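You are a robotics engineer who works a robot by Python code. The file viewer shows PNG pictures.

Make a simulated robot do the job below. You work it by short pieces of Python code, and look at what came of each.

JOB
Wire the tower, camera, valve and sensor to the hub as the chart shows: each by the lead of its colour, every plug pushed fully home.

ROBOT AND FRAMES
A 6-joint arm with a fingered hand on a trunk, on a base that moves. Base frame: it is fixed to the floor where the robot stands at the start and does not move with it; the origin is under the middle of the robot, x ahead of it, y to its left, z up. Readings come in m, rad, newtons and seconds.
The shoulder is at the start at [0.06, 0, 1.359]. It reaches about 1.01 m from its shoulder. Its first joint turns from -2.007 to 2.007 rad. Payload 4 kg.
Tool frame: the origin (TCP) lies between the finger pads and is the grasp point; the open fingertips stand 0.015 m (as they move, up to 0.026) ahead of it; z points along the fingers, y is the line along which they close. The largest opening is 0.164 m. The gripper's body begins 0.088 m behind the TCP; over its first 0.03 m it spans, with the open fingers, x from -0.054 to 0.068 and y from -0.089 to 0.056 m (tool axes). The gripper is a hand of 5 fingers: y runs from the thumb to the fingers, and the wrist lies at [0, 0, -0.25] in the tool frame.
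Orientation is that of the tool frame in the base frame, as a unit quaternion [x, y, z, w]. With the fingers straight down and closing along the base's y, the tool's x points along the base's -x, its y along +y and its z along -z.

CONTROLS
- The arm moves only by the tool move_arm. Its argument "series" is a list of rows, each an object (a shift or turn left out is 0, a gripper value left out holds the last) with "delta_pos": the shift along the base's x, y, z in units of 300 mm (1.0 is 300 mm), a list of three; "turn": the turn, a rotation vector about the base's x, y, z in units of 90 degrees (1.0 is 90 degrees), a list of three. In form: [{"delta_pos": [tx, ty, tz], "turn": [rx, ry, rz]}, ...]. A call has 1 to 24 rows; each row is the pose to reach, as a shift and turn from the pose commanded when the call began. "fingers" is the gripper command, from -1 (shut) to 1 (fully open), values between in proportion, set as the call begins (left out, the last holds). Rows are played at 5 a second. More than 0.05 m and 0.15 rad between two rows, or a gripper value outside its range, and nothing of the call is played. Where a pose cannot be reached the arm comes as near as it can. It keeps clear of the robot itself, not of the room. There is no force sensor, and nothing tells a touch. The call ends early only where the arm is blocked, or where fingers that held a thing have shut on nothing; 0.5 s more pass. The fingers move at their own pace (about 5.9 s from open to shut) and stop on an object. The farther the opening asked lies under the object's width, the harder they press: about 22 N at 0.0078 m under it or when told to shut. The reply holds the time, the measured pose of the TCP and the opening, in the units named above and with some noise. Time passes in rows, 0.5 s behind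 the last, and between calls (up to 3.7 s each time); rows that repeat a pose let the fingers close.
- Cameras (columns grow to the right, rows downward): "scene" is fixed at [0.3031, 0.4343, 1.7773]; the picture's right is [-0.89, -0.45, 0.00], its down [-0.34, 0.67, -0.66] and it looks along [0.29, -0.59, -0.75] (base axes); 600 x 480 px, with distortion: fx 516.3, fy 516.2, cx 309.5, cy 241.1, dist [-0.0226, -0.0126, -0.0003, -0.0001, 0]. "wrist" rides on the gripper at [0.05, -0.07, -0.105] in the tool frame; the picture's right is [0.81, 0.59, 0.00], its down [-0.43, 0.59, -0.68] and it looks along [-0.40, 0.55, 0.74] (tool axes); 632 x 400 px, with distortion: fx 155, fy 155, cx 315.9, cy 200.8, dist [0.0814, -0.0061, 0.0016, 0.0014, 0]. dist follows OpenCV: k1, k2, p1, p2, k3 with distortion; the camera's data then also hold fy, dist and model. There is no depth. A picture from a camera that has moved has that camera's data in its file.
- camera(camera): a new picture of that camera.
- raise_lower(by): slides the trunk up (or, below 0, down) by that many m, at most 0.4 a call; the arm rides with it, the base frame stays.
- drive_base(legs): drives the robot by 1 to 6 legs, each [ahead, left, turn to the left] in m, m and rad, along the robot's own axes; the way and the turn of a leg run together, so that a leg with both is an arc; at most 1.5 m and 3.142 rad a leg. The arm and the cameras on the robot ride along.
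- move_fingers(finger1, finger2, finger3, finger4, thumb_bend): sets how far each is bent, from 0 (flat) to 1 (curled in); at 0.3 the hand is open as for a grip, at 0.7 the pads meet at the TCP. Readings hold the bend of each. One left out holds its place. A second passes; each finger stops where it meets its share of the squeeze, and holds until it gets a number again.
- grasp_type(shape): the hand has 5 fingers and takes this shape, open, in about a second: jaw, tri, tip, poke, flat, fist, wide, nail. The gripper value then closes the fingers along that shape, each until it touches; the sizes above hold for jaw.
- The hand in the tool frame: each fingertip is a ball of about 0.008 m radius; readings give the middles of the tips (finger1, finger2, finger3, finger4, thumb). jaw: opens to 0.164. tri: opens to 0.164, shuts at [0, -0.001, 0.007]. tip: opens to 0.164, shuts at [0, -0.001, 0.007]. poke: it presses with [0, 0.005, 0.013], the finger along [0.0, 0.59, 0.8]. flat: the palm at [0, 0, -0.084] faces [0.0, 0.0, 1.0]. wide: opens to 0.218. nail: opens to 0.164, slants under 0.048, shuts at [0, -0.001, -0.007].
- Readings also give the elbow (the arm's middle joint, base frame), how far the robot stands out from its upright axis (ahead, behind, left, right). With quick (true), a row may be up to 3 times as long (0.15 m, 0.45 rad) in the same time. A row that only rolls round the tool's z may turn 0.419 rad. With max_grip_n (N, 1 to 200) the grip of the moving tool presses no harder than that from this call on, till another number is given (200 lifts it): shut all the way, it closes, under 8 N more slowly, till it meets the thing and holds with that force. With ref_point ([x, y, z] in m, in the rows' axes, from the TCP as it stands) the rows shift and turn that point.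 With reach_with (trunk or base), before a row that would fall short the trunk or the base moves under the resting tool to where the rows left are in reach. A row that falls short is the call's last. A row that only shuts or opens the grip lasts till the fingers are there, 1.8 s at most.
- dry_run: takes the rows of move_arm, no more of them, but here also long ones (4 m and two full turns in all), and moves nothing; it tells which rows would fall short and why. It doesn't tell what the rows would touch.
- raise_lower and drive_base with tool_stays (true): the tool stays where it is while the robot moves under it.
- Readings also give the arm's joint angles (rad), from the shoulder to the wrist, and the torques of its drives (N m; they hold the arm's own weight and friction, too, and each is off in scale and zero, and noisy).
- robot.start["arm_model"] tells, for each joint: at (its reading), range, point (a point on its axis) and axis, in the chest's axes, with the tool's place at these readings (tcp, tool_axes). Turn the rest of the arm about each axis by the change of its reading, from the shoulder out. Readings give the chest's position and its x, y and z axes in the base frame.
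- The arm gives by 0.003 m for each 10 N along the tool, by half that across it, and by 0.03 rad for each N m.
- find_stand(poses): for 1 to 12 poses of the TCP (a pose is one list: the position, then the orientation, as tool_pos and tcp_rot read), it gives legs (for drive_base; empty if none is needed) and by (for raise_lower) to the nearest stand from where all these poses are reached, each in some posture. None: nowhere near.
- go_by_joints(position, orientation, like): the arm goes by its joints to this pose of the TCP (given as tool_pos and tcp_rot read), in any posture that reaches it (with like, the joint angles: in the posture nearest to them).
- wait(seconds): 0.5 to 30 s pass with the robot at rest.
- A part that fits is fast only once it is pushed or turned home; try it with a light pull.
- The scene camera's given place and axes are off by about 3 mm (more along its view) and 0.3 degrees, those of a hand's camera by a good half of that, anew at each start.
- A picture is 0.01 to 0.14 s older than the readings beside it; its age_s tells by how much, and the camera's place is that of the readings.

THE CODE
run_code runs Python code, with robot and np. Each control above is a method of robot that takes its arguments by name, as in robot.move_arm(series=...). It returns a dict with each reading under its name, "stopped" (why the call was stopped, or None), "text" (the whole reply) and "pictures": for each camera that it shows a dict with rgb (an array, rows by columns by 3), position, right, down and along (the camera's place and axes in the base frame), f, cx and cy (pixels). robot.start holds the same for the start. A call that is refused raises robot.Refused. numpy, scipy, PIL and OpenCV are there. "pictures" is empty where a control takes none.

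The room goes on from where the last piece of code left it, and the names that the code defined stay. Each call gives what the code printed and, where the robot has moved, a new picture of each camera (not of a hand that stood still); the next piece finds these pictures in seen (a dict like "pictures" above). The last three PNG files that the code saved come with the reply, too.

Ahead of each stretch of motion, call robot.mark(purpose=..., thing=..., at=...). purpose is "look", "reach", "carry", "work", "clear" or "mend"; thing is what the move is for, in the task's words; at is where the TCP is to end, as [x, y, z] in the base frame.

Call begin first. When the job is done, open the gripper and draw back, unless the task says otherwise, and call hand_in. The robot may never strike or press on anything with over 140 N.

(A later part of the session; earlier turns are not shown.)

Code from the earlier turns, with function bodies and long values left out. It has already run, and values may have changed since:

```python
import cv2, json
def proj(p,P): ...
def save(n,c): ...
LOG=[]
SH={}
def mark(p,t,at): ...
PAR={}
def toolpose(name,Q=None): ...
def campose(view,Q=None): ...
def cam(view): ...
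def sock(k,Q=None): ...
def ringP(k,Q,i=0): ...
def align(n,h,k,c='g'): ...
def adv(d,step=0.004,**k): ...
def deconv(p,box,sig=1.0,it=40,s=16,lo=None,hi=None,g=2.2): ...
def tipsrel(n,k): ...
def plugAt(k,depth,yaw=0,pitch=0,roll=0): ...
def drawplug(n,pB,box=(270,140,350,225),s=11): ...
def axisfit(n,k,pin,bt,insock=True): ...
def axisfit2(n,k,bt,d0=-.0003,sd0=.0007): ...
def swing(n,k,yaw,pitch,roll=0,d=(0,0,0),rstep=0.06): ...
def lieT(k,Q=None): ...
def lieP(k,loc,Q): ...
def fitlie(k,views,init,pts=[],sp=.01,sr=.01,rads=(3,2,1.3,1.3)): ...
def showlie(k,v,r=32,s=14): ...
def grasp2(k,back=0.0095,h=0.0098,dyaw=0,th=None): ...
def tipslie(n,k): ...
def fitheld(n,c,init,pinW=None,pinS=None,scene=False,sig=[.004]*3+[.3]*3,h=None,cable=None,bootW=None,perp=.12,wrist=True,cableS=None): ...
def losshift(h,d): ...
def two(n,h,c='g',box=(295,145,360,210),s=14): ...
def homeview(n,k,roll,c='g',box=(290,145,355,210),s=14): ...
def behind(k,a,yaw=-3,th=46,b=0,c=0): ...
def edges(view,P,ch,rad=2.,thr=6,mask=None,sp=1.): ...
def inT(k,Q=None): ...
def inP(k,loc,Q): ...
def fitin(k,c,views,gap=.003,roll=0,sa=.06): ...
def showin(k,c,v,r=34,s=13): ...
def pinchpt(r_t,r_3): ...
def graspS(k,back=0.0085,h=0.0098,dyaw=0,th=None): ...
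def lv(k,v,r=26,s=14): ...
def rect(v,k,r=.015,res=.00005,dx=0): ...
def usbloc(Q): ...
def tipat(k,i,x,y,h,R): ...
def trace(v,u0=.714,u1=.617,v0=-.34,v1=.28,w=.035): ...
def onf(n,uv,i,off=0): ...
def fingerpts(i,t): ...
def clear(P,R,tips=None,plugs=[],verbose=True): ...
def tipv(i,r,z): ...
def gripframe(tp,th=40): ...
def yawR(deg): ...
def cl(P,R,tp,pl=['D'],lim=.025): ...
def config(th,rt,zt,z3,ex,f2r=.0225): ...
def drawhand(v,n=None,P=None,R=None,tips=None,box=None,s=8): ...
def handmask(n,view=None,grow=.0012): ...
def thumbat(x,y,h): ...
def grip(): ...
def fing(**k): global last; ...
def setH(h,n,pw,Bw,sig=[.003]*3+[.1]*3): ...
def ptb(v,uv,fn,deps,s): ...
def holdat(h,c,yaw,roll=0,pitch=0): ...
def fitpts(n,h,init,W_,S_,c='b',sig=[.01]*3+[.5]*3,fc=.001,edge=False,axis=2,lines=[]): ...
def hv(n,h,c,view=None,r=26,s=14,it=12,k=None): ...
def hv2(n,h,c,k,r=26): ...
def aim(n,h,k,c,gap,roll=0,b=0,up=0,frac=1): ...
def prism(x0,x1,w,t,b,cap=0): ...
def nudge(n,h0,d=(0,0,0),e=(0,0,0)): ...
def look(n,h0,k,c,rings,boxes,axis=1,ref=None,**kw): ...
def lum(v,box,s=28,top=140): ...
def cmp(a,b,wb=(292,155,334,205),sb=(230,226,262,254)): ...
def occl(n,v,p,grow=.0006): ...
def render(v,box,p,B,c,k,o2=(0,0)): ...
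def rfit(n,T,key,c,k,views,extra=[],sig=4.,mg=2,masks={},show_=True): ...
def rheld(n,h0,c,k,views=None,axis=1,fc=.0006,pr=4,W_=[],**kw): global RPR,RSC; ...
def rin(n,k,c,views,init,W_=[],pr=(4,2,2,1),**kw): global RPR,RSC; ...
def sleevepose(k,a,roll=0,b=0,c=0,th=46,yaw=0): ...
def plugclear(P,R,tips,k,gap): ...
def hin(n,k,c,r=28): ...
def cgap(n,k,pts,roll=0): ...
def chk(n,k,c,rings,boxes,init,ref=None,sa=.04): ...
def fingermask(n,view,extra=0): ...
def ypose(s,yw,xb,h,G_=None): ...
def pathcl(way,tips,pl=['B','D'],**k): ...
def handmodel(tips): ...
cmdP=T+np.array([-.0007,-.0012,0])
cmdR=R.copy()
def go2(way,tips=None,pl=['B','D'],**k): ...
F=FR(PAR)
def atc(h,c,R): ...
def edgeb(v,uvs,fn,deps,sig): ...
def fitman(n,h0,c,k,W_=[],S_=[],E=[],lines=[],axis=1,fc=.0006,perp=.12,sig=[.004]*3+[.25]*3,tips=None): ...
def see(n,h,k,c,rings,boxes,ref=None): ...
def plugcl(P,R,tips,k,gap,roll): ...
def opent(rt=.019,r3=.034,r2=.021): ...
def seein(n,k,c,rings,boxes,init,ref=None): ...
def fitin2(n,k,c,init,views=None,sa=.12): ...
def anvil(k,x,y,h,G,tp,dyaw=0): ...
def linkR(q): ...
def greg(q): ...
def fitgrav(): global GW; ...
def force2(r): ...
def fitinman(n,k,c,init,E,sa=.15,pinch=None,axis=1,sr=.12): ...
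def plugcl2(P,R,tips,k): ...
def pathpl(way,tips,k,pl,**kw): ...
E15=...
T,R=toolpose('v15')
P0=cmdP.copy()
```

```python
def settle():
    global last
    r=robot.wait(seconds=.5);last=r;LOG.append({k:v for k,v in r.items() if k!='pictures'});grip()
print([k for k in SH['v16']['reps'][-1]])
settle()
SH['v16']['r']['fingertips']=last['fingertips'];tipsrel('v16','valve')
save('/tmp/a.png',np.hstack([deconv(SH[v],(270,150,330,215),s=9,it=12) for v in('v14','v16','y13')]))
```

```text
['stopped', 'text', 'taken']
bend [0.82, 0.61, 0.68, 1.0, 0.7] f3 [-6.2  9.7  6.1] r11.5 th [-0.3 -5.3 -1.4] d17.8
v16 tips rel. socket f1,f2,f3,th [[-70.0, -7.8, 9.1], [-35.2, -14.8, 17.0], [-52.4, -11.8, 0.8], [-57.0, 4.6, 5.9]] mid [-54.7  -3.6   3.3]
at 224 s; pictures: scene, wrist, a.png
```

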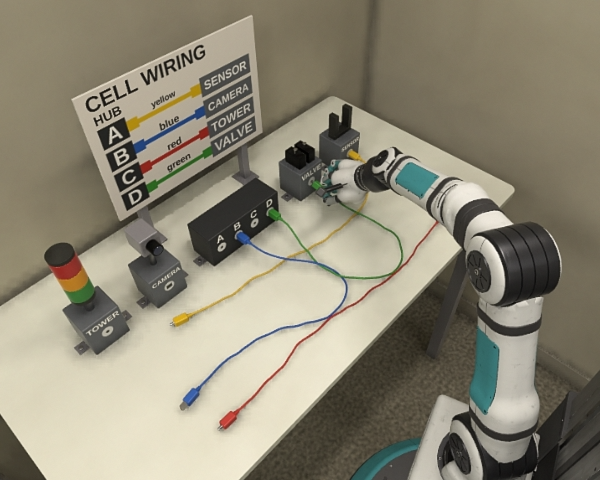

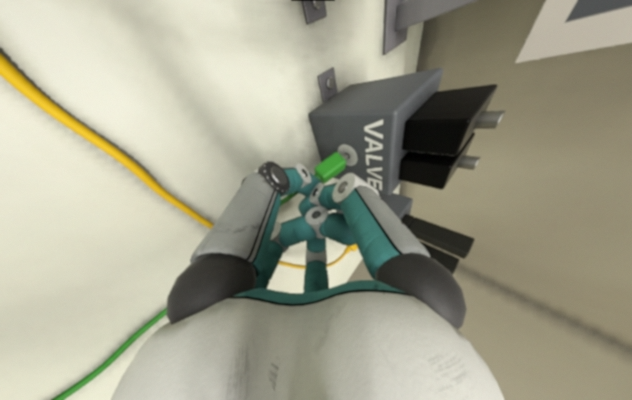

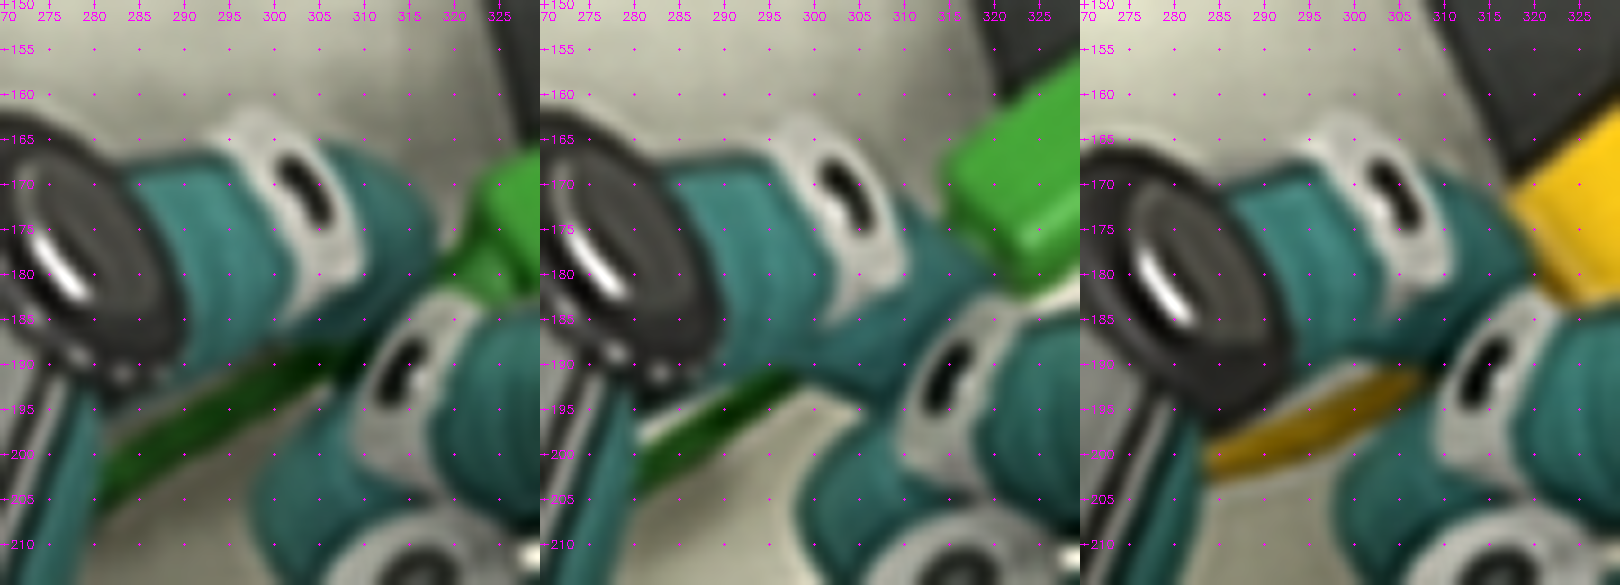

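```python
fing(thumb_bend=.635)
adv([.0017,.0005,-.006],quiet=True,step=.003)
fing(thumb_bend=.688)
seein('v17','valve','g',['valve','sensor'],['valve','hub'],[9.3,-.5,-8,34]);print(force2(last))
```

```text
t 224.6 None bend [0.82, 0.61, 0.68, 1.0, 0.64] f3 [-6.2  9.7  6.1] r11.5 th [ -0.1 -14.8  -1.7] d26.4
 rows 3 err mm uvz [-1.1 -2.2  0.5] mrad [ 2.4  1.3 -2.3]
t 227.0 None bend [0.82, 0.61, 0.68, 1.0, 0.7] f3 [-6.8  9.9  6.3] r12.0 th [ -0.2 -10.9   6.1] d21.8
bend [0.82, 0.61, 0.68, 1.0, 0.7] f3 [-6.8  9.9  6.3] r12.0 th [ -0.2 -10.9   6.1] d21.8
v17 tips rel. socket f1,f2,f3,th [[-67.6, -5.5, 3.3], [-33.8, -14.1, 11.1], [-51.2, -11.5, -5.7], [-51.4, 10.3, -6.7]] mid [-51.3  -0.6  -6.2]
pinch pt [-50.6  -0.5  -6.6]
[-0.1  0.1 -0.2]
at 227 s; pictures: scene, wrist, a.png
```

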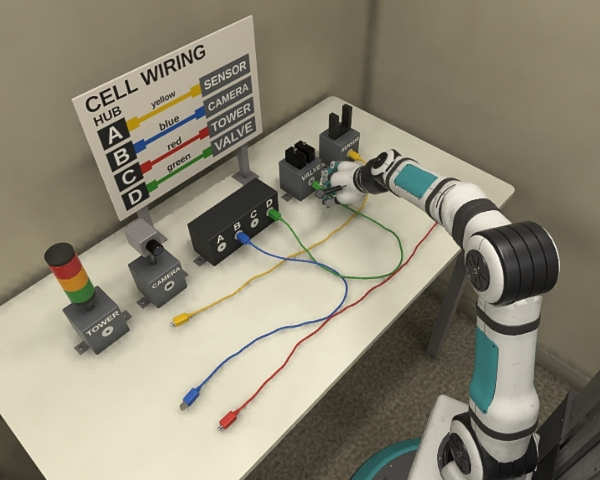

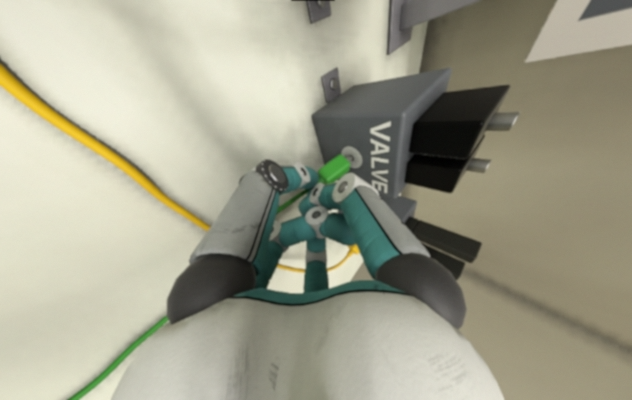

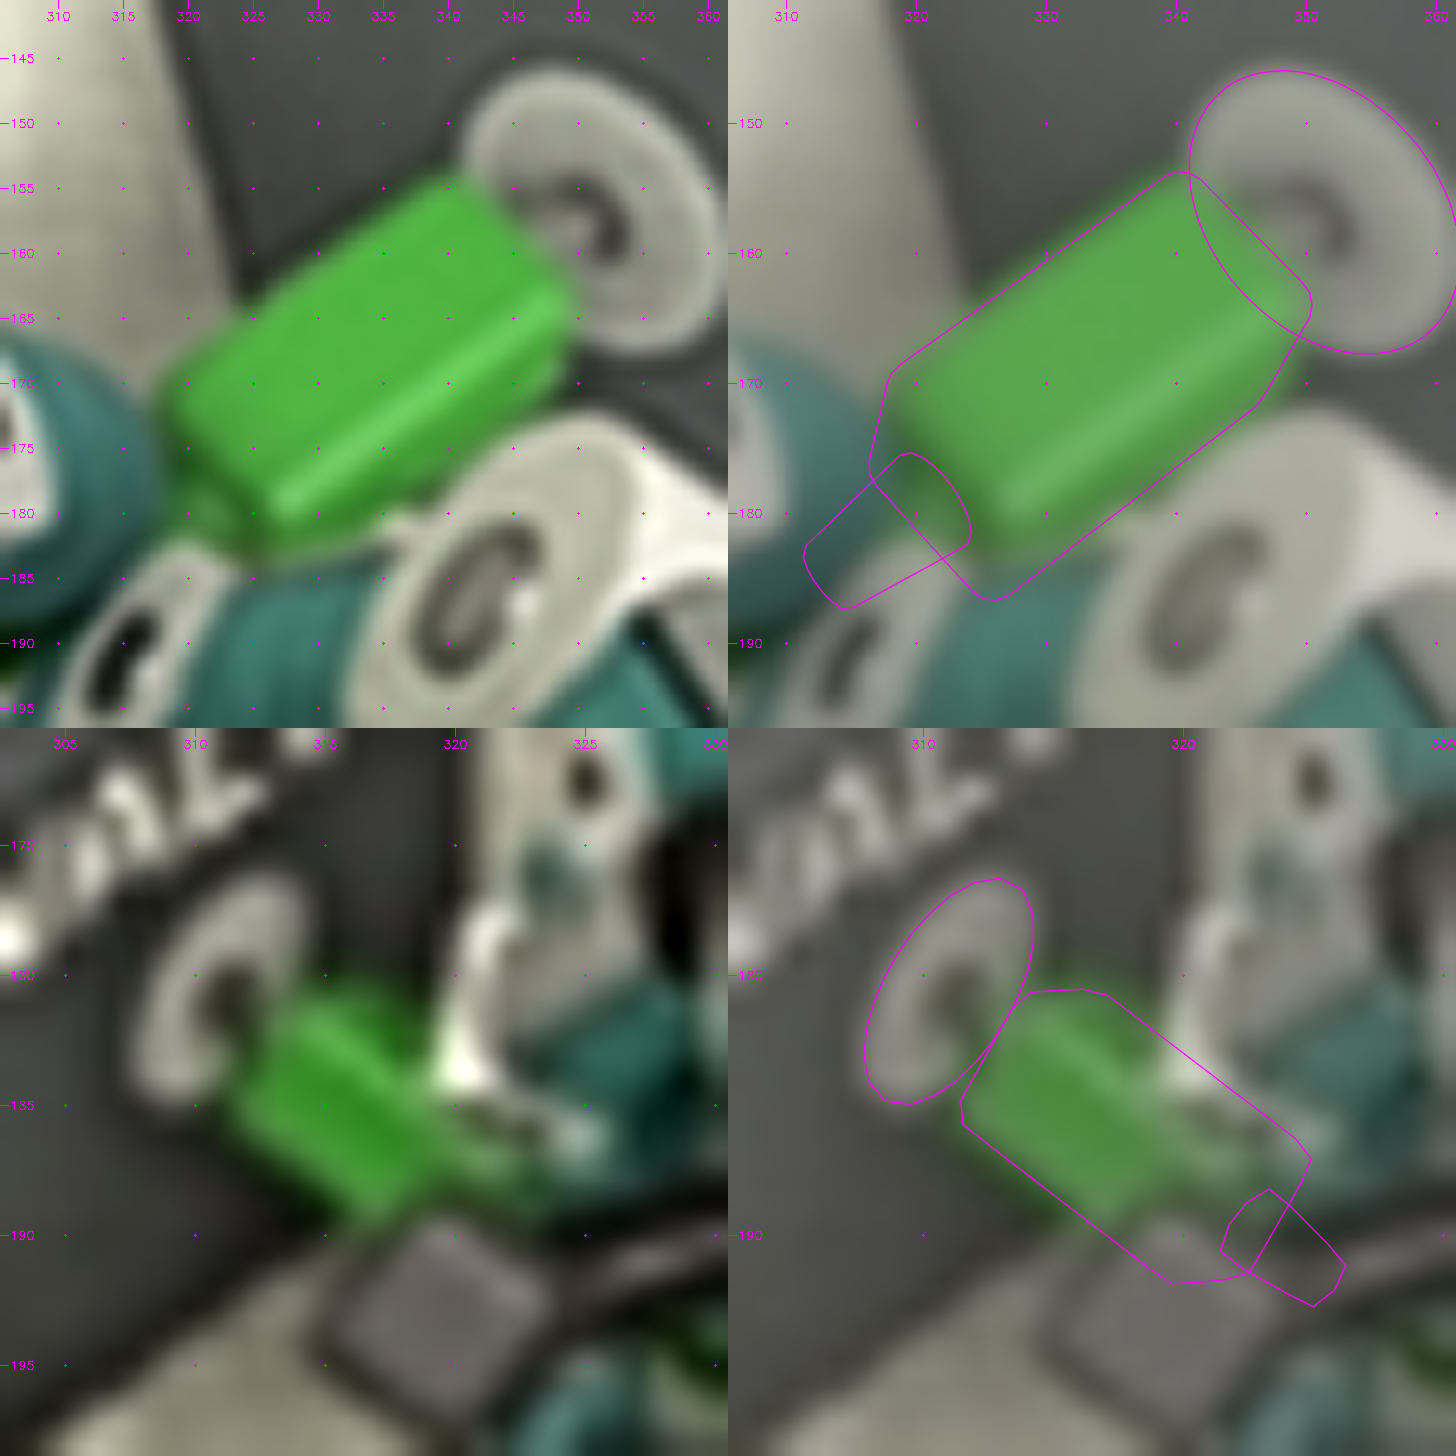

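```python
P0=cmdP.copy();mark('work','push the green plug home in the valve',P0+F@[.018,0,.006])
go2([(P0+F@[.0055,.0008,-.0008],cmdR),(P0+F@[.0075,.0006,.0052],cmdR)],step=.0018)
seein('v18','valve','g',['valve','sensor'],['valve','hub'],[8.5,0,0,34]);print(force2(last))
```

```text
7 rows min [0.83 0.27 0.   1.76 0.79 0.49 0.07] max [0.84 0.28 0.   1.78 0.82 0.5  0.1 ] maxstep 0.01 err 0.0
 rows 7 err mm uvz [-3.6 -1.5  0.3] mrad [ 2.6  5.7 -2.9]
bend [0.82, 0.61, 0.68, 1.0, 0.69] f3 [-7.9  9.7  6.7] r12.5 th [ 0.5 -9.3  3.7] d21.0
v18 tips rel. socket f1,f2,f3,th [[-62.2, -5.9, 8.2], [-28.5, -14.6, 15.9], [-46.3, -12.2, -1.8], [-46.9, 8.6, 0.8]] mid [-46.6  -1.8  -0.5]
pinch pt [-45.2  -1.   -1.7]
[2.7 1.4 1.6]
at 229 s; pictures: scene, wrist, a.png
```

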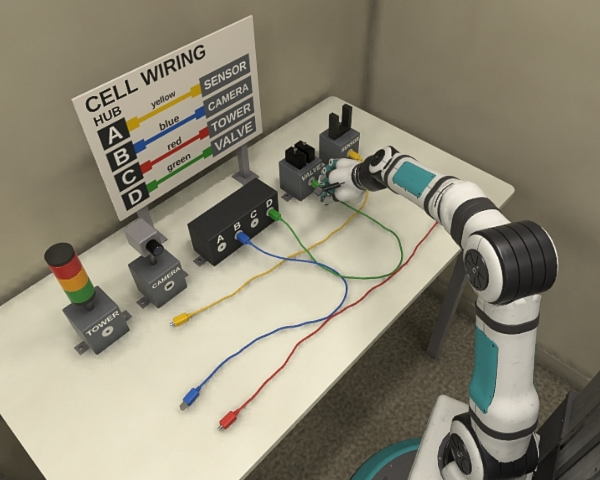

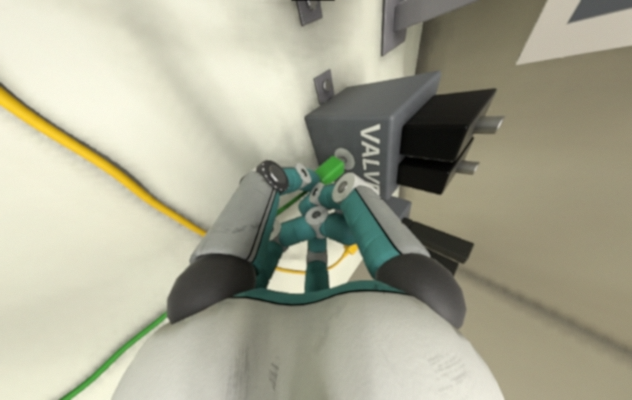

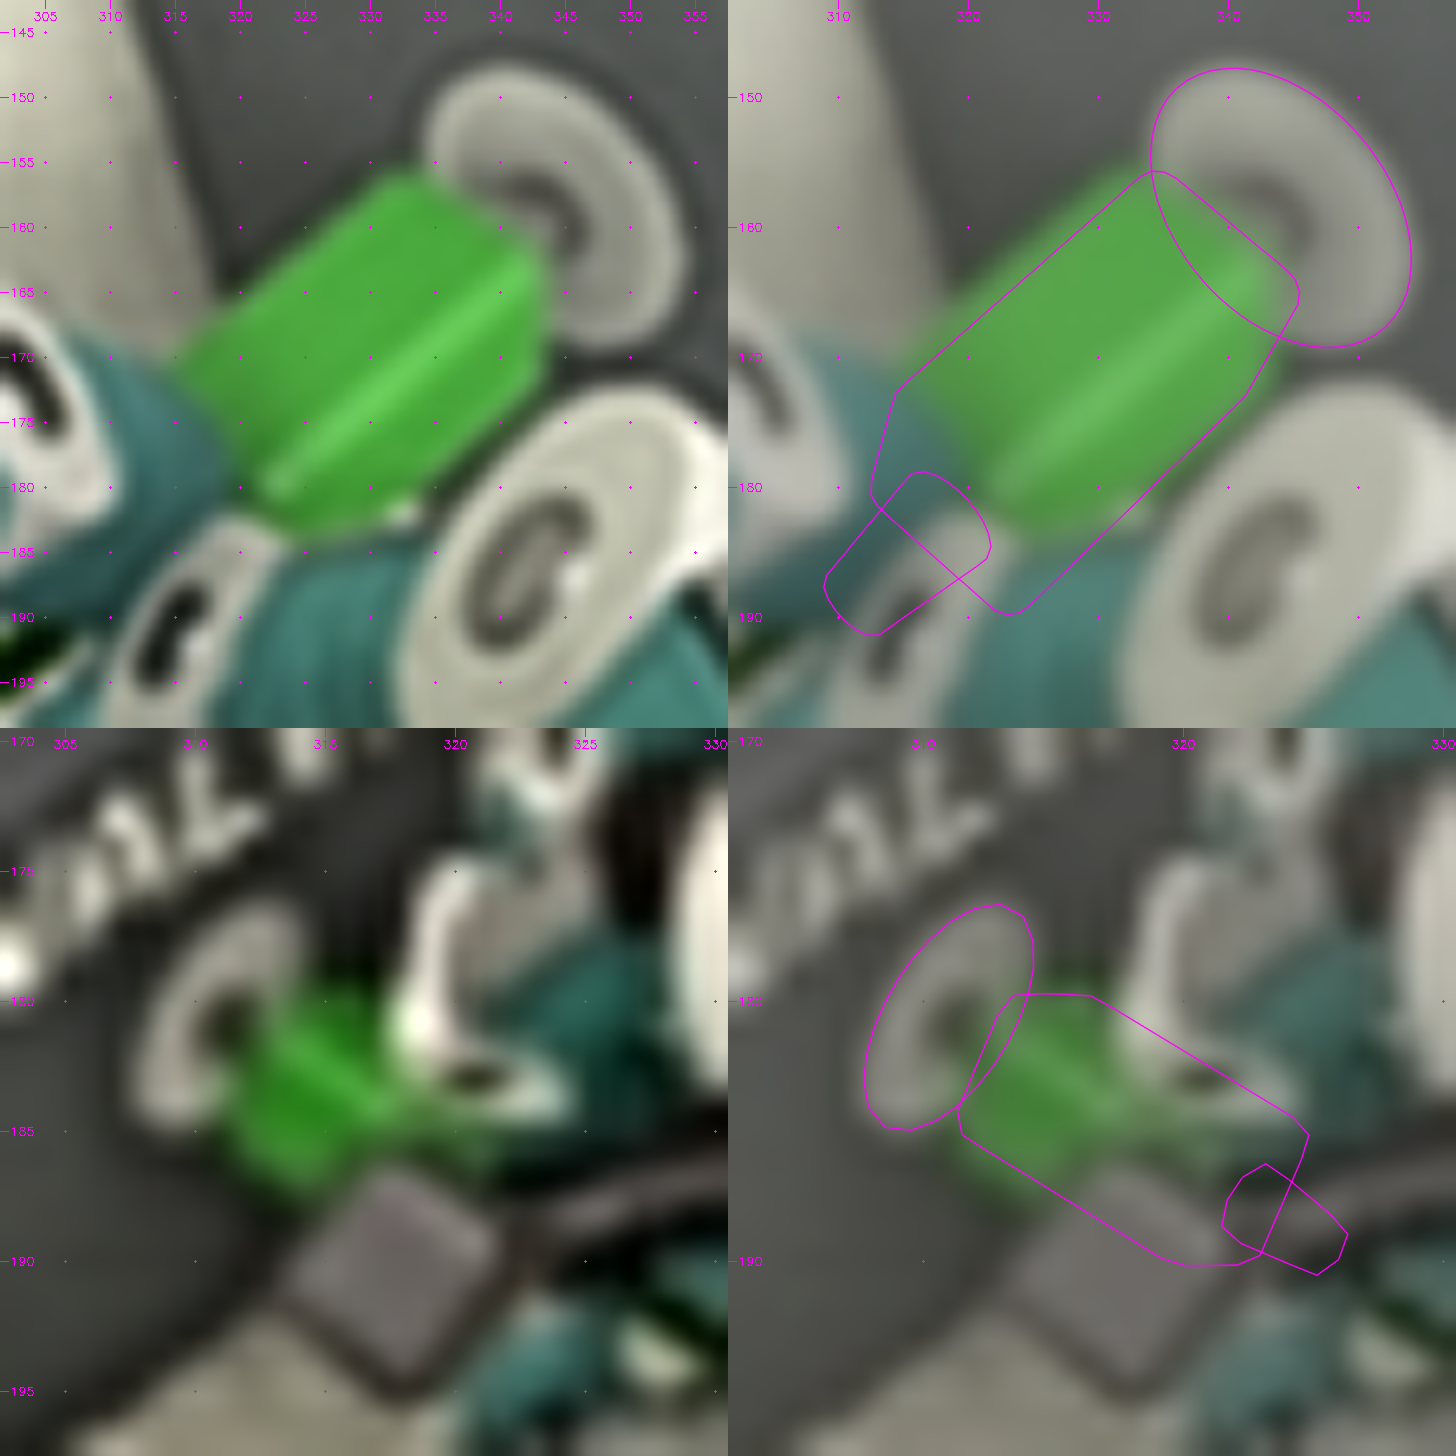

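```python
P0=cmdP.copy()
go2([(P0+F@[.002,.0013,.001],cmdR),(P0+F@[.0085,.0015,.001],cmdR)],step=.0018)
seein('v19','valve','g',['valve','sensor'],['valve','hub'],[6,0,0,25]);print(force2(last))
fitin2('v19','valve','g',[4,0,0,25],['v19'],.03)
```

```text
6 rows min [0.82 0.28 0.   1.73 0.77 0.5  0.11] max [0.83 0.3  0.   1.76 0.79 0.5  0.13] maxstep 0.01 err 0.0
 rows 6 err mm uvz [-5.7 -3.  -0.7] mrad [ 3.2  9.3 -9.8]
bend [0.82, 0.61, 0.66, 1.0, 0.69] f3 [-12.2   9.    7.4] r15.2 th [ 0.5 -9.3  3.7] d22.6
v19 tips rel. socket f1,f2,f3,th [[-57.4, -5.8, 6.7], [-23.2, -14.4, 15.2], [-43.8, -12.7, -5.9], [-41.6, 9.0, 0.1]] mid [-42.7  -1.9  -2.9]
pinch pt [-40.   -0.7  -2.3]
[11.7  3.7  0.9]
valve gap mm 4.0 +- 5.0 yaw,pitch,roll [-1.9 -1.4 31.5] [1.3 1.5 7. ] sleeve [-41.    1.4  -1.1]
at 231 s; pictures: scene, wrist, a.png
```

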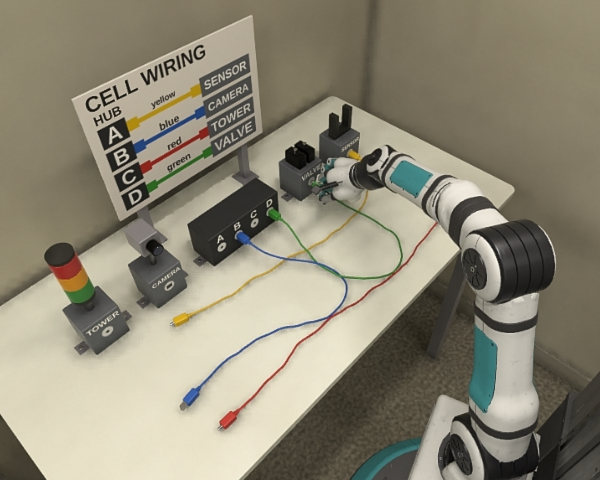

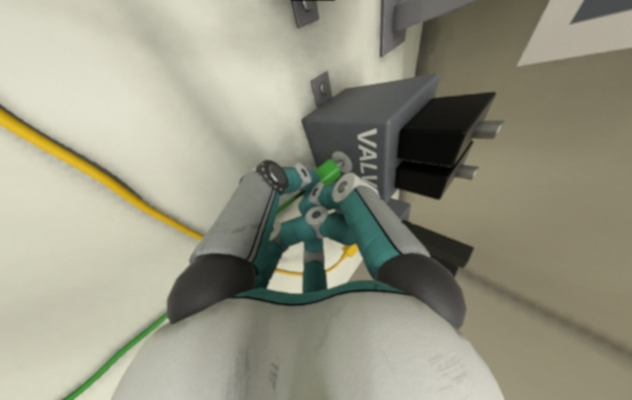

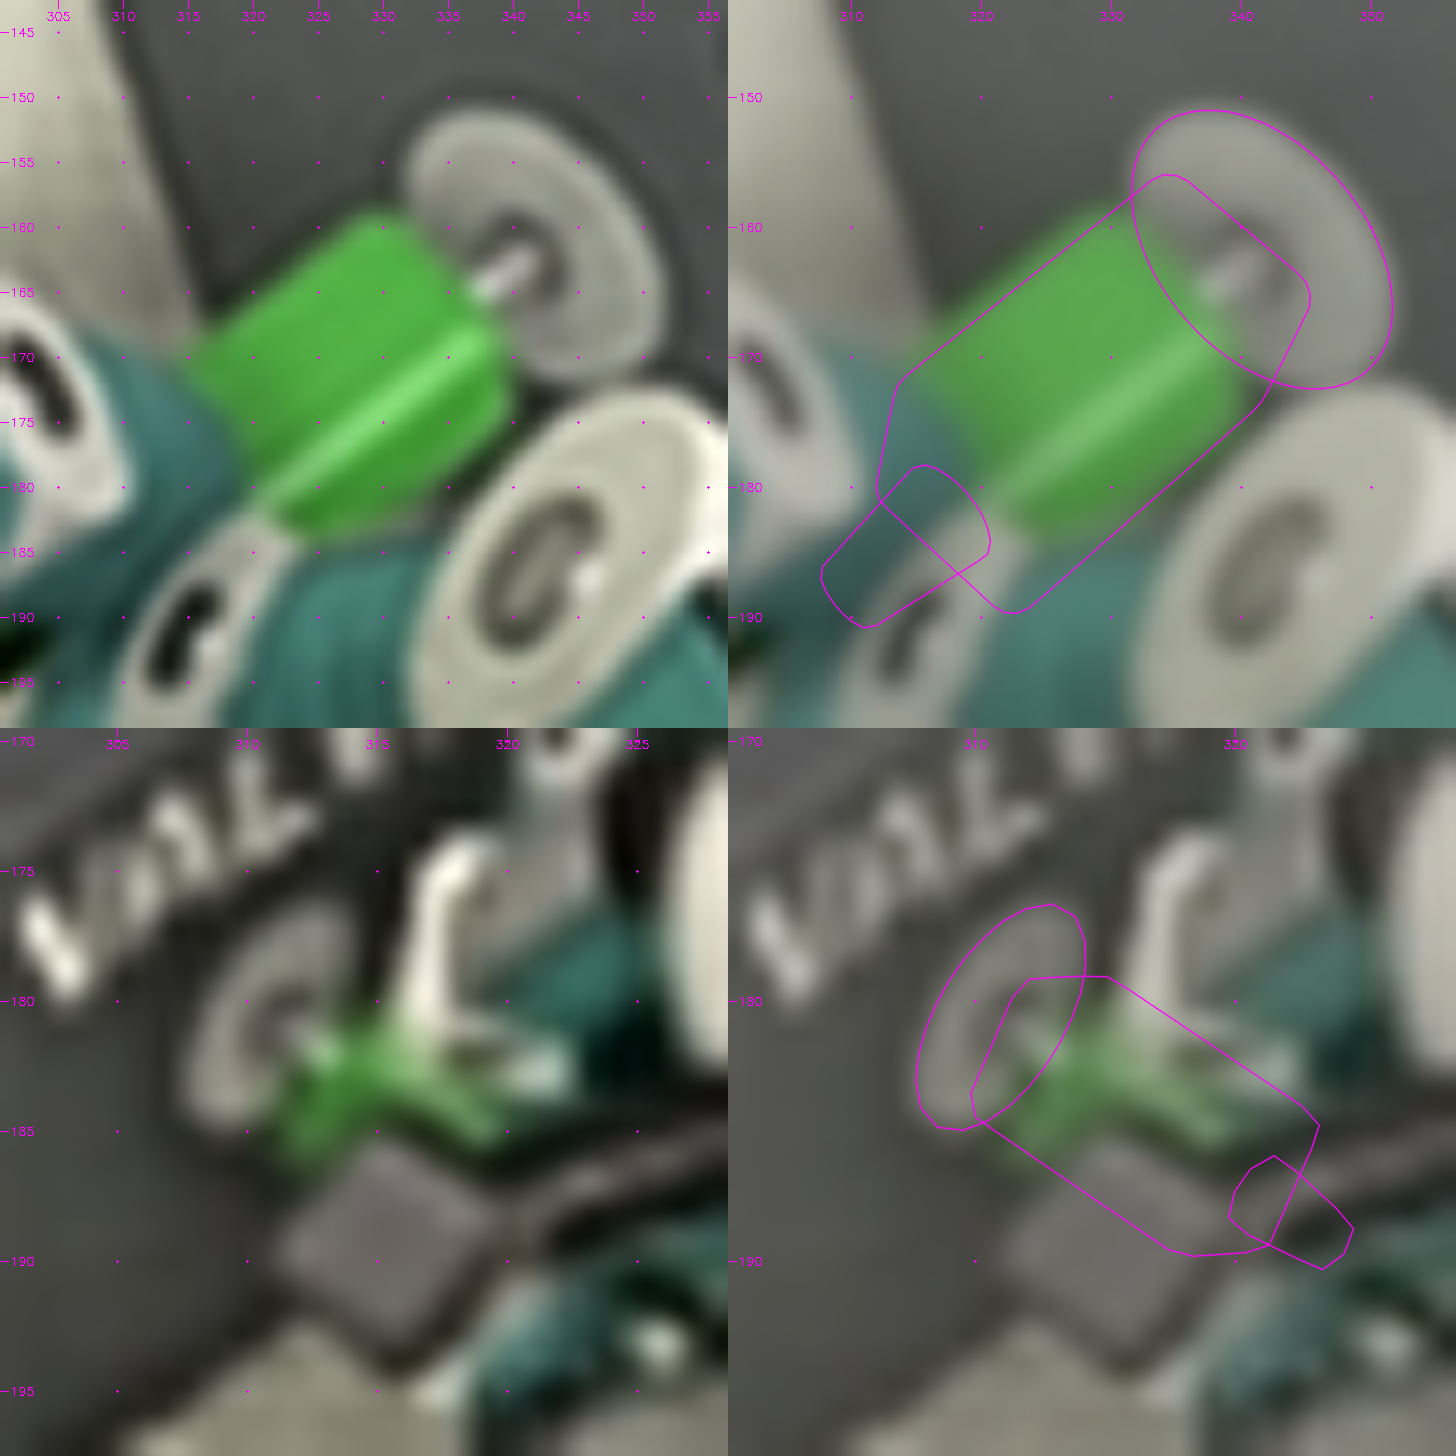

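```python
best={}
for k in('tower','camera','A','B','C','D','valve','sensor'):
    L=[]
    for n in SH:
        if n.endswith('_s') or 'T'+n not in PAR: continue
        d=campose(n)[0]-sock(k);D=np.linalg.norm(d);uv=proj(cam(n),sock(k))[0]
        X=(sock(k)-campose(n)[0])@campose(n)[1]
        if X[2]>0 and abs(X[0]/X[2])<1.8 and abs(X[1]/X[2])<1.2 and 15<uv[0]<617 and 12<uv[1]<260:
            r=proj(cam(n),ringP(k,PAR));L.append((round(cv2.contourArea(cv2.convexHull(r.astype(np.float32)))),n,uv.round().astype(int).tolist()))
    L.sort(reverse=True);print(k,L[:14])
save('/tmp/a.png',np.vstack([deconv(SH[v],(40,10,250,70),s=7,it=12) for v in('v4','v7','v8')]))
```

```text
tower [(145, 'g3', [415, 208]), (145, 'g2', [415, 209]), (117, 'b14', [82, 126]), (115, 'g1', [408, 196]), (110, 'b9', [103, 118]), (110, 'b15', [78, 131]), (108, 'b16', [76, 133]), (105, 'b18', [80, 135]), (105, 'b17', [74, 135]), (89, 'g4', [394, 191]), (88, 'h1', [385, 192]), (87, 'h2', [385, 192]), (73, 'b10', [127, 157]), (72, 'b13', [126, 158])]
camera [(205, 'g1', [360, 258]), (151, 'g4', [348, 245]), (151, 'b14', [173, 143]), (148, 'b9', [185, 136]), (145, 'h1', [335, 245]), (143, 'h2', [335, 245]), (143, 'b15', [169, 148]), (141, 'b16', [168, 151]), (138, 'b17', [167, 152]), (137, 'b18', [171, 152]), (116, 'b10', [192, 161]), (115, 'b11', [190, 163]), (114, 'b13', [191, 162]), (114, 'b12', [191, 162])]
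A [(440, 'b19', [311, 109]), (419, 'b20', [310, 111]), (395, 'b24', [311, 116]), (391, 'b23', [311, 116]), (383, 'b22', [307, 121]), (381, 'b21', [305, 120]), (216, 'b9', [283, 155]), (207, 'b14', [277, 161]), (206, 'b11', [279, 168]), (206, 'b10', [279, 165]), (203, 'b13', [278, 167]), (203, 'b12', [278, 167]), (198, 'b15', [275, 168]), (196, 'b16', [274, 171])]
B [(1956, 'g42', [294, 13]), (1687, 'g30', [276, 24]), (1578, 'g29', [295, 25]), (1494, 'g31', [266, 36]), (1491, 'g33', [258, 42]), (1466, 'g32', [257, 41]), (1408, 'g14', [228, 23]), (1368, 'g11', [223, 20]), (1081, 'g13', [225, 36]), (1033, 'g12', [221, 40]), (338, 'b19', [343, 155]), (324, 'b20', [342, 156]), (308, 'b24', [342, 159]), (305, 'b23', [342, 159])]
C [(1543, 'g17', [398, 70]), (1413, 'g19', [392, 72]), (1391, 'g20', [389, 69]), (1327, 'g27', [414, 80]), (1001, 'g16', [370, 61]), (959, 'g28', [382, 85]), (959, 'g26', [344, 62]), (736, 'g5', [326, 90]), (692, 'g37', [322, 107]), (691, 'g48', [327, 102]), (685, 'g47', [324, 104]), (683, 'g44', [332, 105]), (678, 'g34', [331, 103]), (672, 'g6', [317, 101])]
D [(889, 'g22', [394, 88]), (665, 'b11', [438, 174]), (651, 'b10', [436, 169]), (642, 'b12', [435, 173]), (638, 'b13', [434, 173]), (629, 'g21', [380, 83]), (592, 'b8', [442, 231]), (534, 'g17', [400, 138]), (524, 'b7', [221, 51]), (500, 'g19', [396, 138]), (499, 'g20', [394, 136]), (495, 'b9', [431, 181]), (443, 'g27', [398, 140]), (442, 'b14', [427, 185])]
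valve [(515, 'y4', [262, 83]), (443, 'y2', [271, 104]), (408, 'y3', [264, 89]), (349, 'v13', [357, 165]), (348, 'v14', [357, 165]), (338, 'v17', [351, 157]), (321, 'v12', [351, 162]), (318, 'v16', [347, 155]), (317, 'v15', [345, 159]), (314, 'v18', [344, 159]), (314, 'v11', [345, 159]), (308, 'v19', [341, 162]), (253, 'v5', [333, 176]), (250, 'v4', [338, 171])]
sensor [(2217, 'b5', [419, 49]), (2189, 'b6', [418, 48]), (310, 'y11', [342, 159]), (306, 'y12', [346, 162]), (303, 'y13', [340, 163]), (295, 'y14', [342, 163]), (263, 'y9', [329, 179]), (256, 'y7', [344, 172]), (254, 'y6', [344, 172]), (253, 'y10', [324, 181]), (251, 'y8', [329, 176]), (250, 'y5', [397, 108]), (120, 'w2', [147, 107]), (113, 'v4', [388, 257])]
at 231 s; pictures: a.png
```

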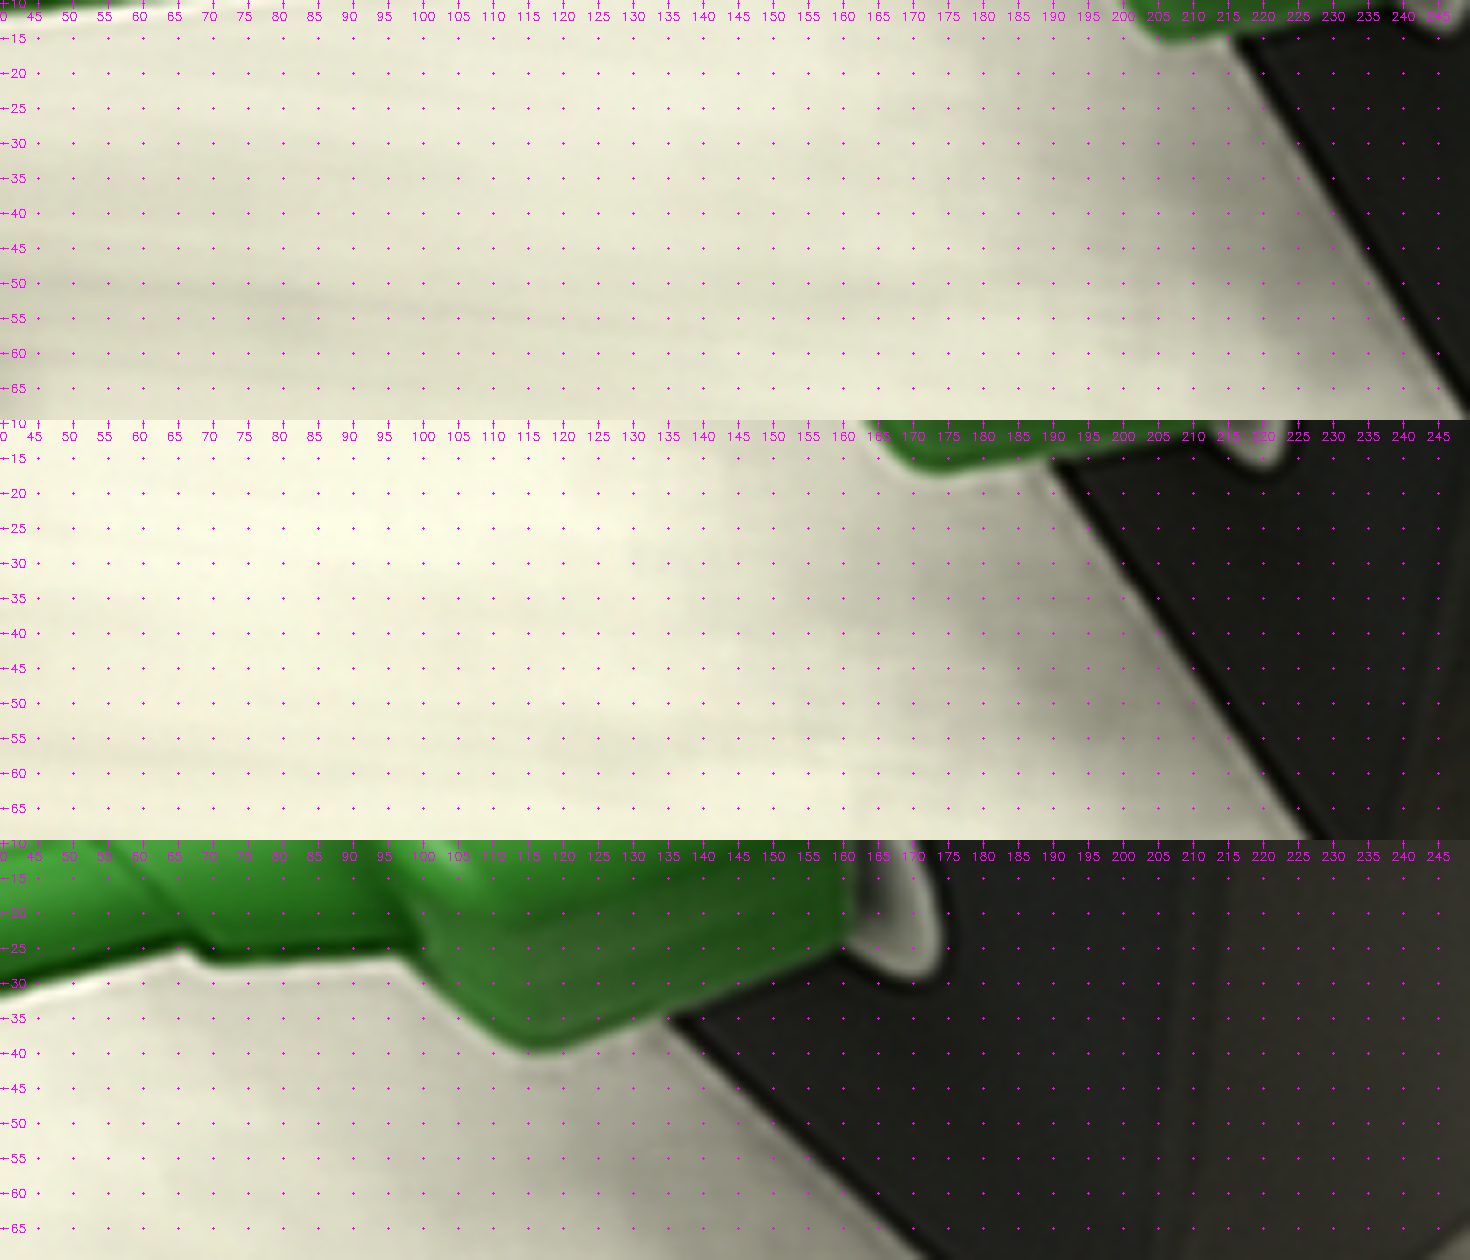

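```python
def zs(n,k,r=16,s=14):
    x,y=proj(cam(n),sock(k))[0].astype(int);im=deconv(SH[n],(x-r,y-r,x+r,y+r),s=s,it=25);cv2.putText(im,n+' '+k,(10,im.shape[0]-10),0,.7,(255,0,0),2);return im
save('/tmp/a.png',np.vstack([np.hstack([zs(*a) for a in L]) for L in([('g17','C'),('g27','C'),('g22','D'),('g17','D')],[('b5','sensor'),('b19','A'),('y2','valve'),('v4','valve')],[('g30','B'),('g30','D'),('g31','D'),('v19','valve')])]))
save('/tmp/b.png',np.vstack([np.hstack([rect(v,k,.008,.00004) for v,k in L]) for L in([('g17','C'),('g27','C'),('g22','D'),('g17','D')],[('b5','sensor'),('b19','A'),('y2','valve'),('v4','valve')])]))
for n in('g27','g28','g29','g30','g31','g32'):
    h='Hg28';align(n,h,'D','g')
```

```text
Traceback (most recent call last):
  File "code191", line 3, in <module>
    save('/tmp/a.png',np.vstack([np.hstack([zs(*a) for a in L]) for L in([('g17','C'),('g27','C'),('g22','D'),('g17','D')],[('b5','sensor'),('b19','A'),('y2','valve'),('v4','valve')],[('g30','B'),('g30','D'),('g31','D'),('v19','valve')])]))
                                            ~~^^^^
  File "code191", line 2, in zs
    x,y=proj(cam(n),sock(k))[0].astype(int);im=deconv(SH[n],(x-r,y-r,x+r,y+r),s=s,it=25);cv2.putText(im,n+' '+k,(10,im.shape[0]-10),0,.7,(255,0,0),2);return im
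                                               ~~~~~~^^^^^^^^^^^^^^^^^^^^^^^^^^^^^^^^^^^
  File "code29", line 7, in deconv
    lo=u.min() if lo is None else lo;hi=u.max() if hi is None else hi
       ~~~~~^^
ValueError: zero-size array to reduction operation minimum which has no identity
at 231 s; pictures: none, as the robot has not moved
```

```python
save('/tmp/a.png',np.vstack([np.hstack([zs(*a) for a in L]) for L in([('g17','C'),('g27','C'),('g22','D'),('g17','D')],[('b5','sensor'),('b19','A'),('y2','valve'),('v4','valve')],[('g29','D'),('g30','D'),('g31','D'),('v19','valve')])]))
save('/tmp/b.png',np.vstack([np.hstack([rect(v,k,.008,.00004) for v,k in L]) for L in([('g17','C'),('g27','C'),('g22','D'),('g17','D')],[('b5','sensor'),('b19','A'),('y2','valve'),('v4','valve')])]))
for n in('g27','g28','g29','g30','g31','g32'):
    h='Hg28';align(n,h,'D','g')
for n in('g5','g6','g7','g8','g9','g10','g11','g12','g13','g14'):
    print(n,force2(SH[n]['r']),end=' ');align(n,'Hg7','D','g')
```

```text
tip - socket (in, left, up) mm [-51.5   -2.41 -38.18] yaw,pitch,roll [-4.2 -0.3 -0.2] T [0. 0. 0. 0. 0. 0.]
tip - socket (in, left, up) mm [-45.91  -1.4  -19.07] yaw,pitch,roll [-3.8  0.1 -0.2] T [0. 0. 0. 0. 0. 0.]
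tip - socket (in, left, up) mm [-13.28   2.19  -2.3 ] yaw,pitch,roll [-2.1  0.9 14.7] T [0. 0. 0. 0. 0. 0.]
tip - socket (in, left, up) mm [-1.02 -2.47 -2.02] yaw,pitch,roll [-2.   0.9 14.8] T [0. 0. 0. 0. 0. 0.]
tip - socket (in, left, up) mm [ 6.27 -1.51  0.08] yaw,pitch,roll [-2.2  1.1 14.6] T [0. 0. 0. 0. 0. 0.]
tip - socket (in, left, up) mm [13.37 -1.98 -1.03] yaw,pitch,roll [-2.3  1.2 14.7] T [0. 0. 0. 0. 0. 0.]
g5 [ 0.4  0.3 -0.5] tip - socket (in, left, up) mm [-16.87  -0.18   0.25] yaw,pitch,roll [ -0.9  -0.2 -17.3] T [ 0.   0.3 -0.8 -0.3 -0.5 -0.4]
g6 [ 0.4  0.4 -0.2] tip - socket (in, left, up) mm [-4.64  1.65 -0.63] yaw,pitch,roll [ -1.   -0.1 -17.2] T [0. 0. 0. 0. 0. 0.]
g7 [ 3.5 -0.1 -0.6] tip - socket (in, left, up) mm [4.05 0.05 0.89] yaw,pitch,roll [ -1.    0.  -17.2] T [0. 0. 0. 0. 0. 0.]
g8 [ 1.2 -0.   0.8] tip - socket (in, left, up) mm [ 9.86  1.19 -0.25] yaw,pitch,roll [ -0.9   0.1 -17.3] T [0. 0. 0. 0. 0. 0.]
g9 [ 2.8 -2.3 -0.2] tip - socket (in, left, up) mm [8.17 1.   1.36] yaw,pitch,roll [ -0.9  -0.1 -17.2] T [0. 0. 0. 0. 0. 0.]
g10 [ 2.8 -2.3  0.7] tip - socket (in, left, up) mm [8.04 1.07 1.03] yaw,pitch,roll [ -0.9  -0.  -17.2] T [0. 0. 0. 0. 0. 0.]
g11 [ 1.4 -3.2  0.5] tip - socket (in, left, up) mm [ 8.18 -0.2  -0.18] yaw,pitch,roll [-13.    7.  -17.4] T [0. 0. 0. 0. 0. 0.]
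g12 [ 9.6 -1.3 -2. ] tip - socket (in, left, up) mm [14.08  2.99 -0.61] yaw,pitch,roll [-13.4   6.9 -17.4] T [0. 0. 0. 0. 0. 0.]
g13 [ 5.4 -0.6 -0.1] tip - socket (in, left, up) mm [11.81  2.95  0.24] yaw,pitch,roll [-13.1   7.2 -17.4] T [0. 0. 0. 0. 0. 0.]
g14 [-4.2  0.  -0.1] tip - socket (in, left, up) mm [ 8.21  1.48 -3.07] yaw,pitch,roll [-13.    7.  -17.4] T [0. 0. 0. 0. 0. 0.]
at 231 s; pictures: a.png, b.png
```

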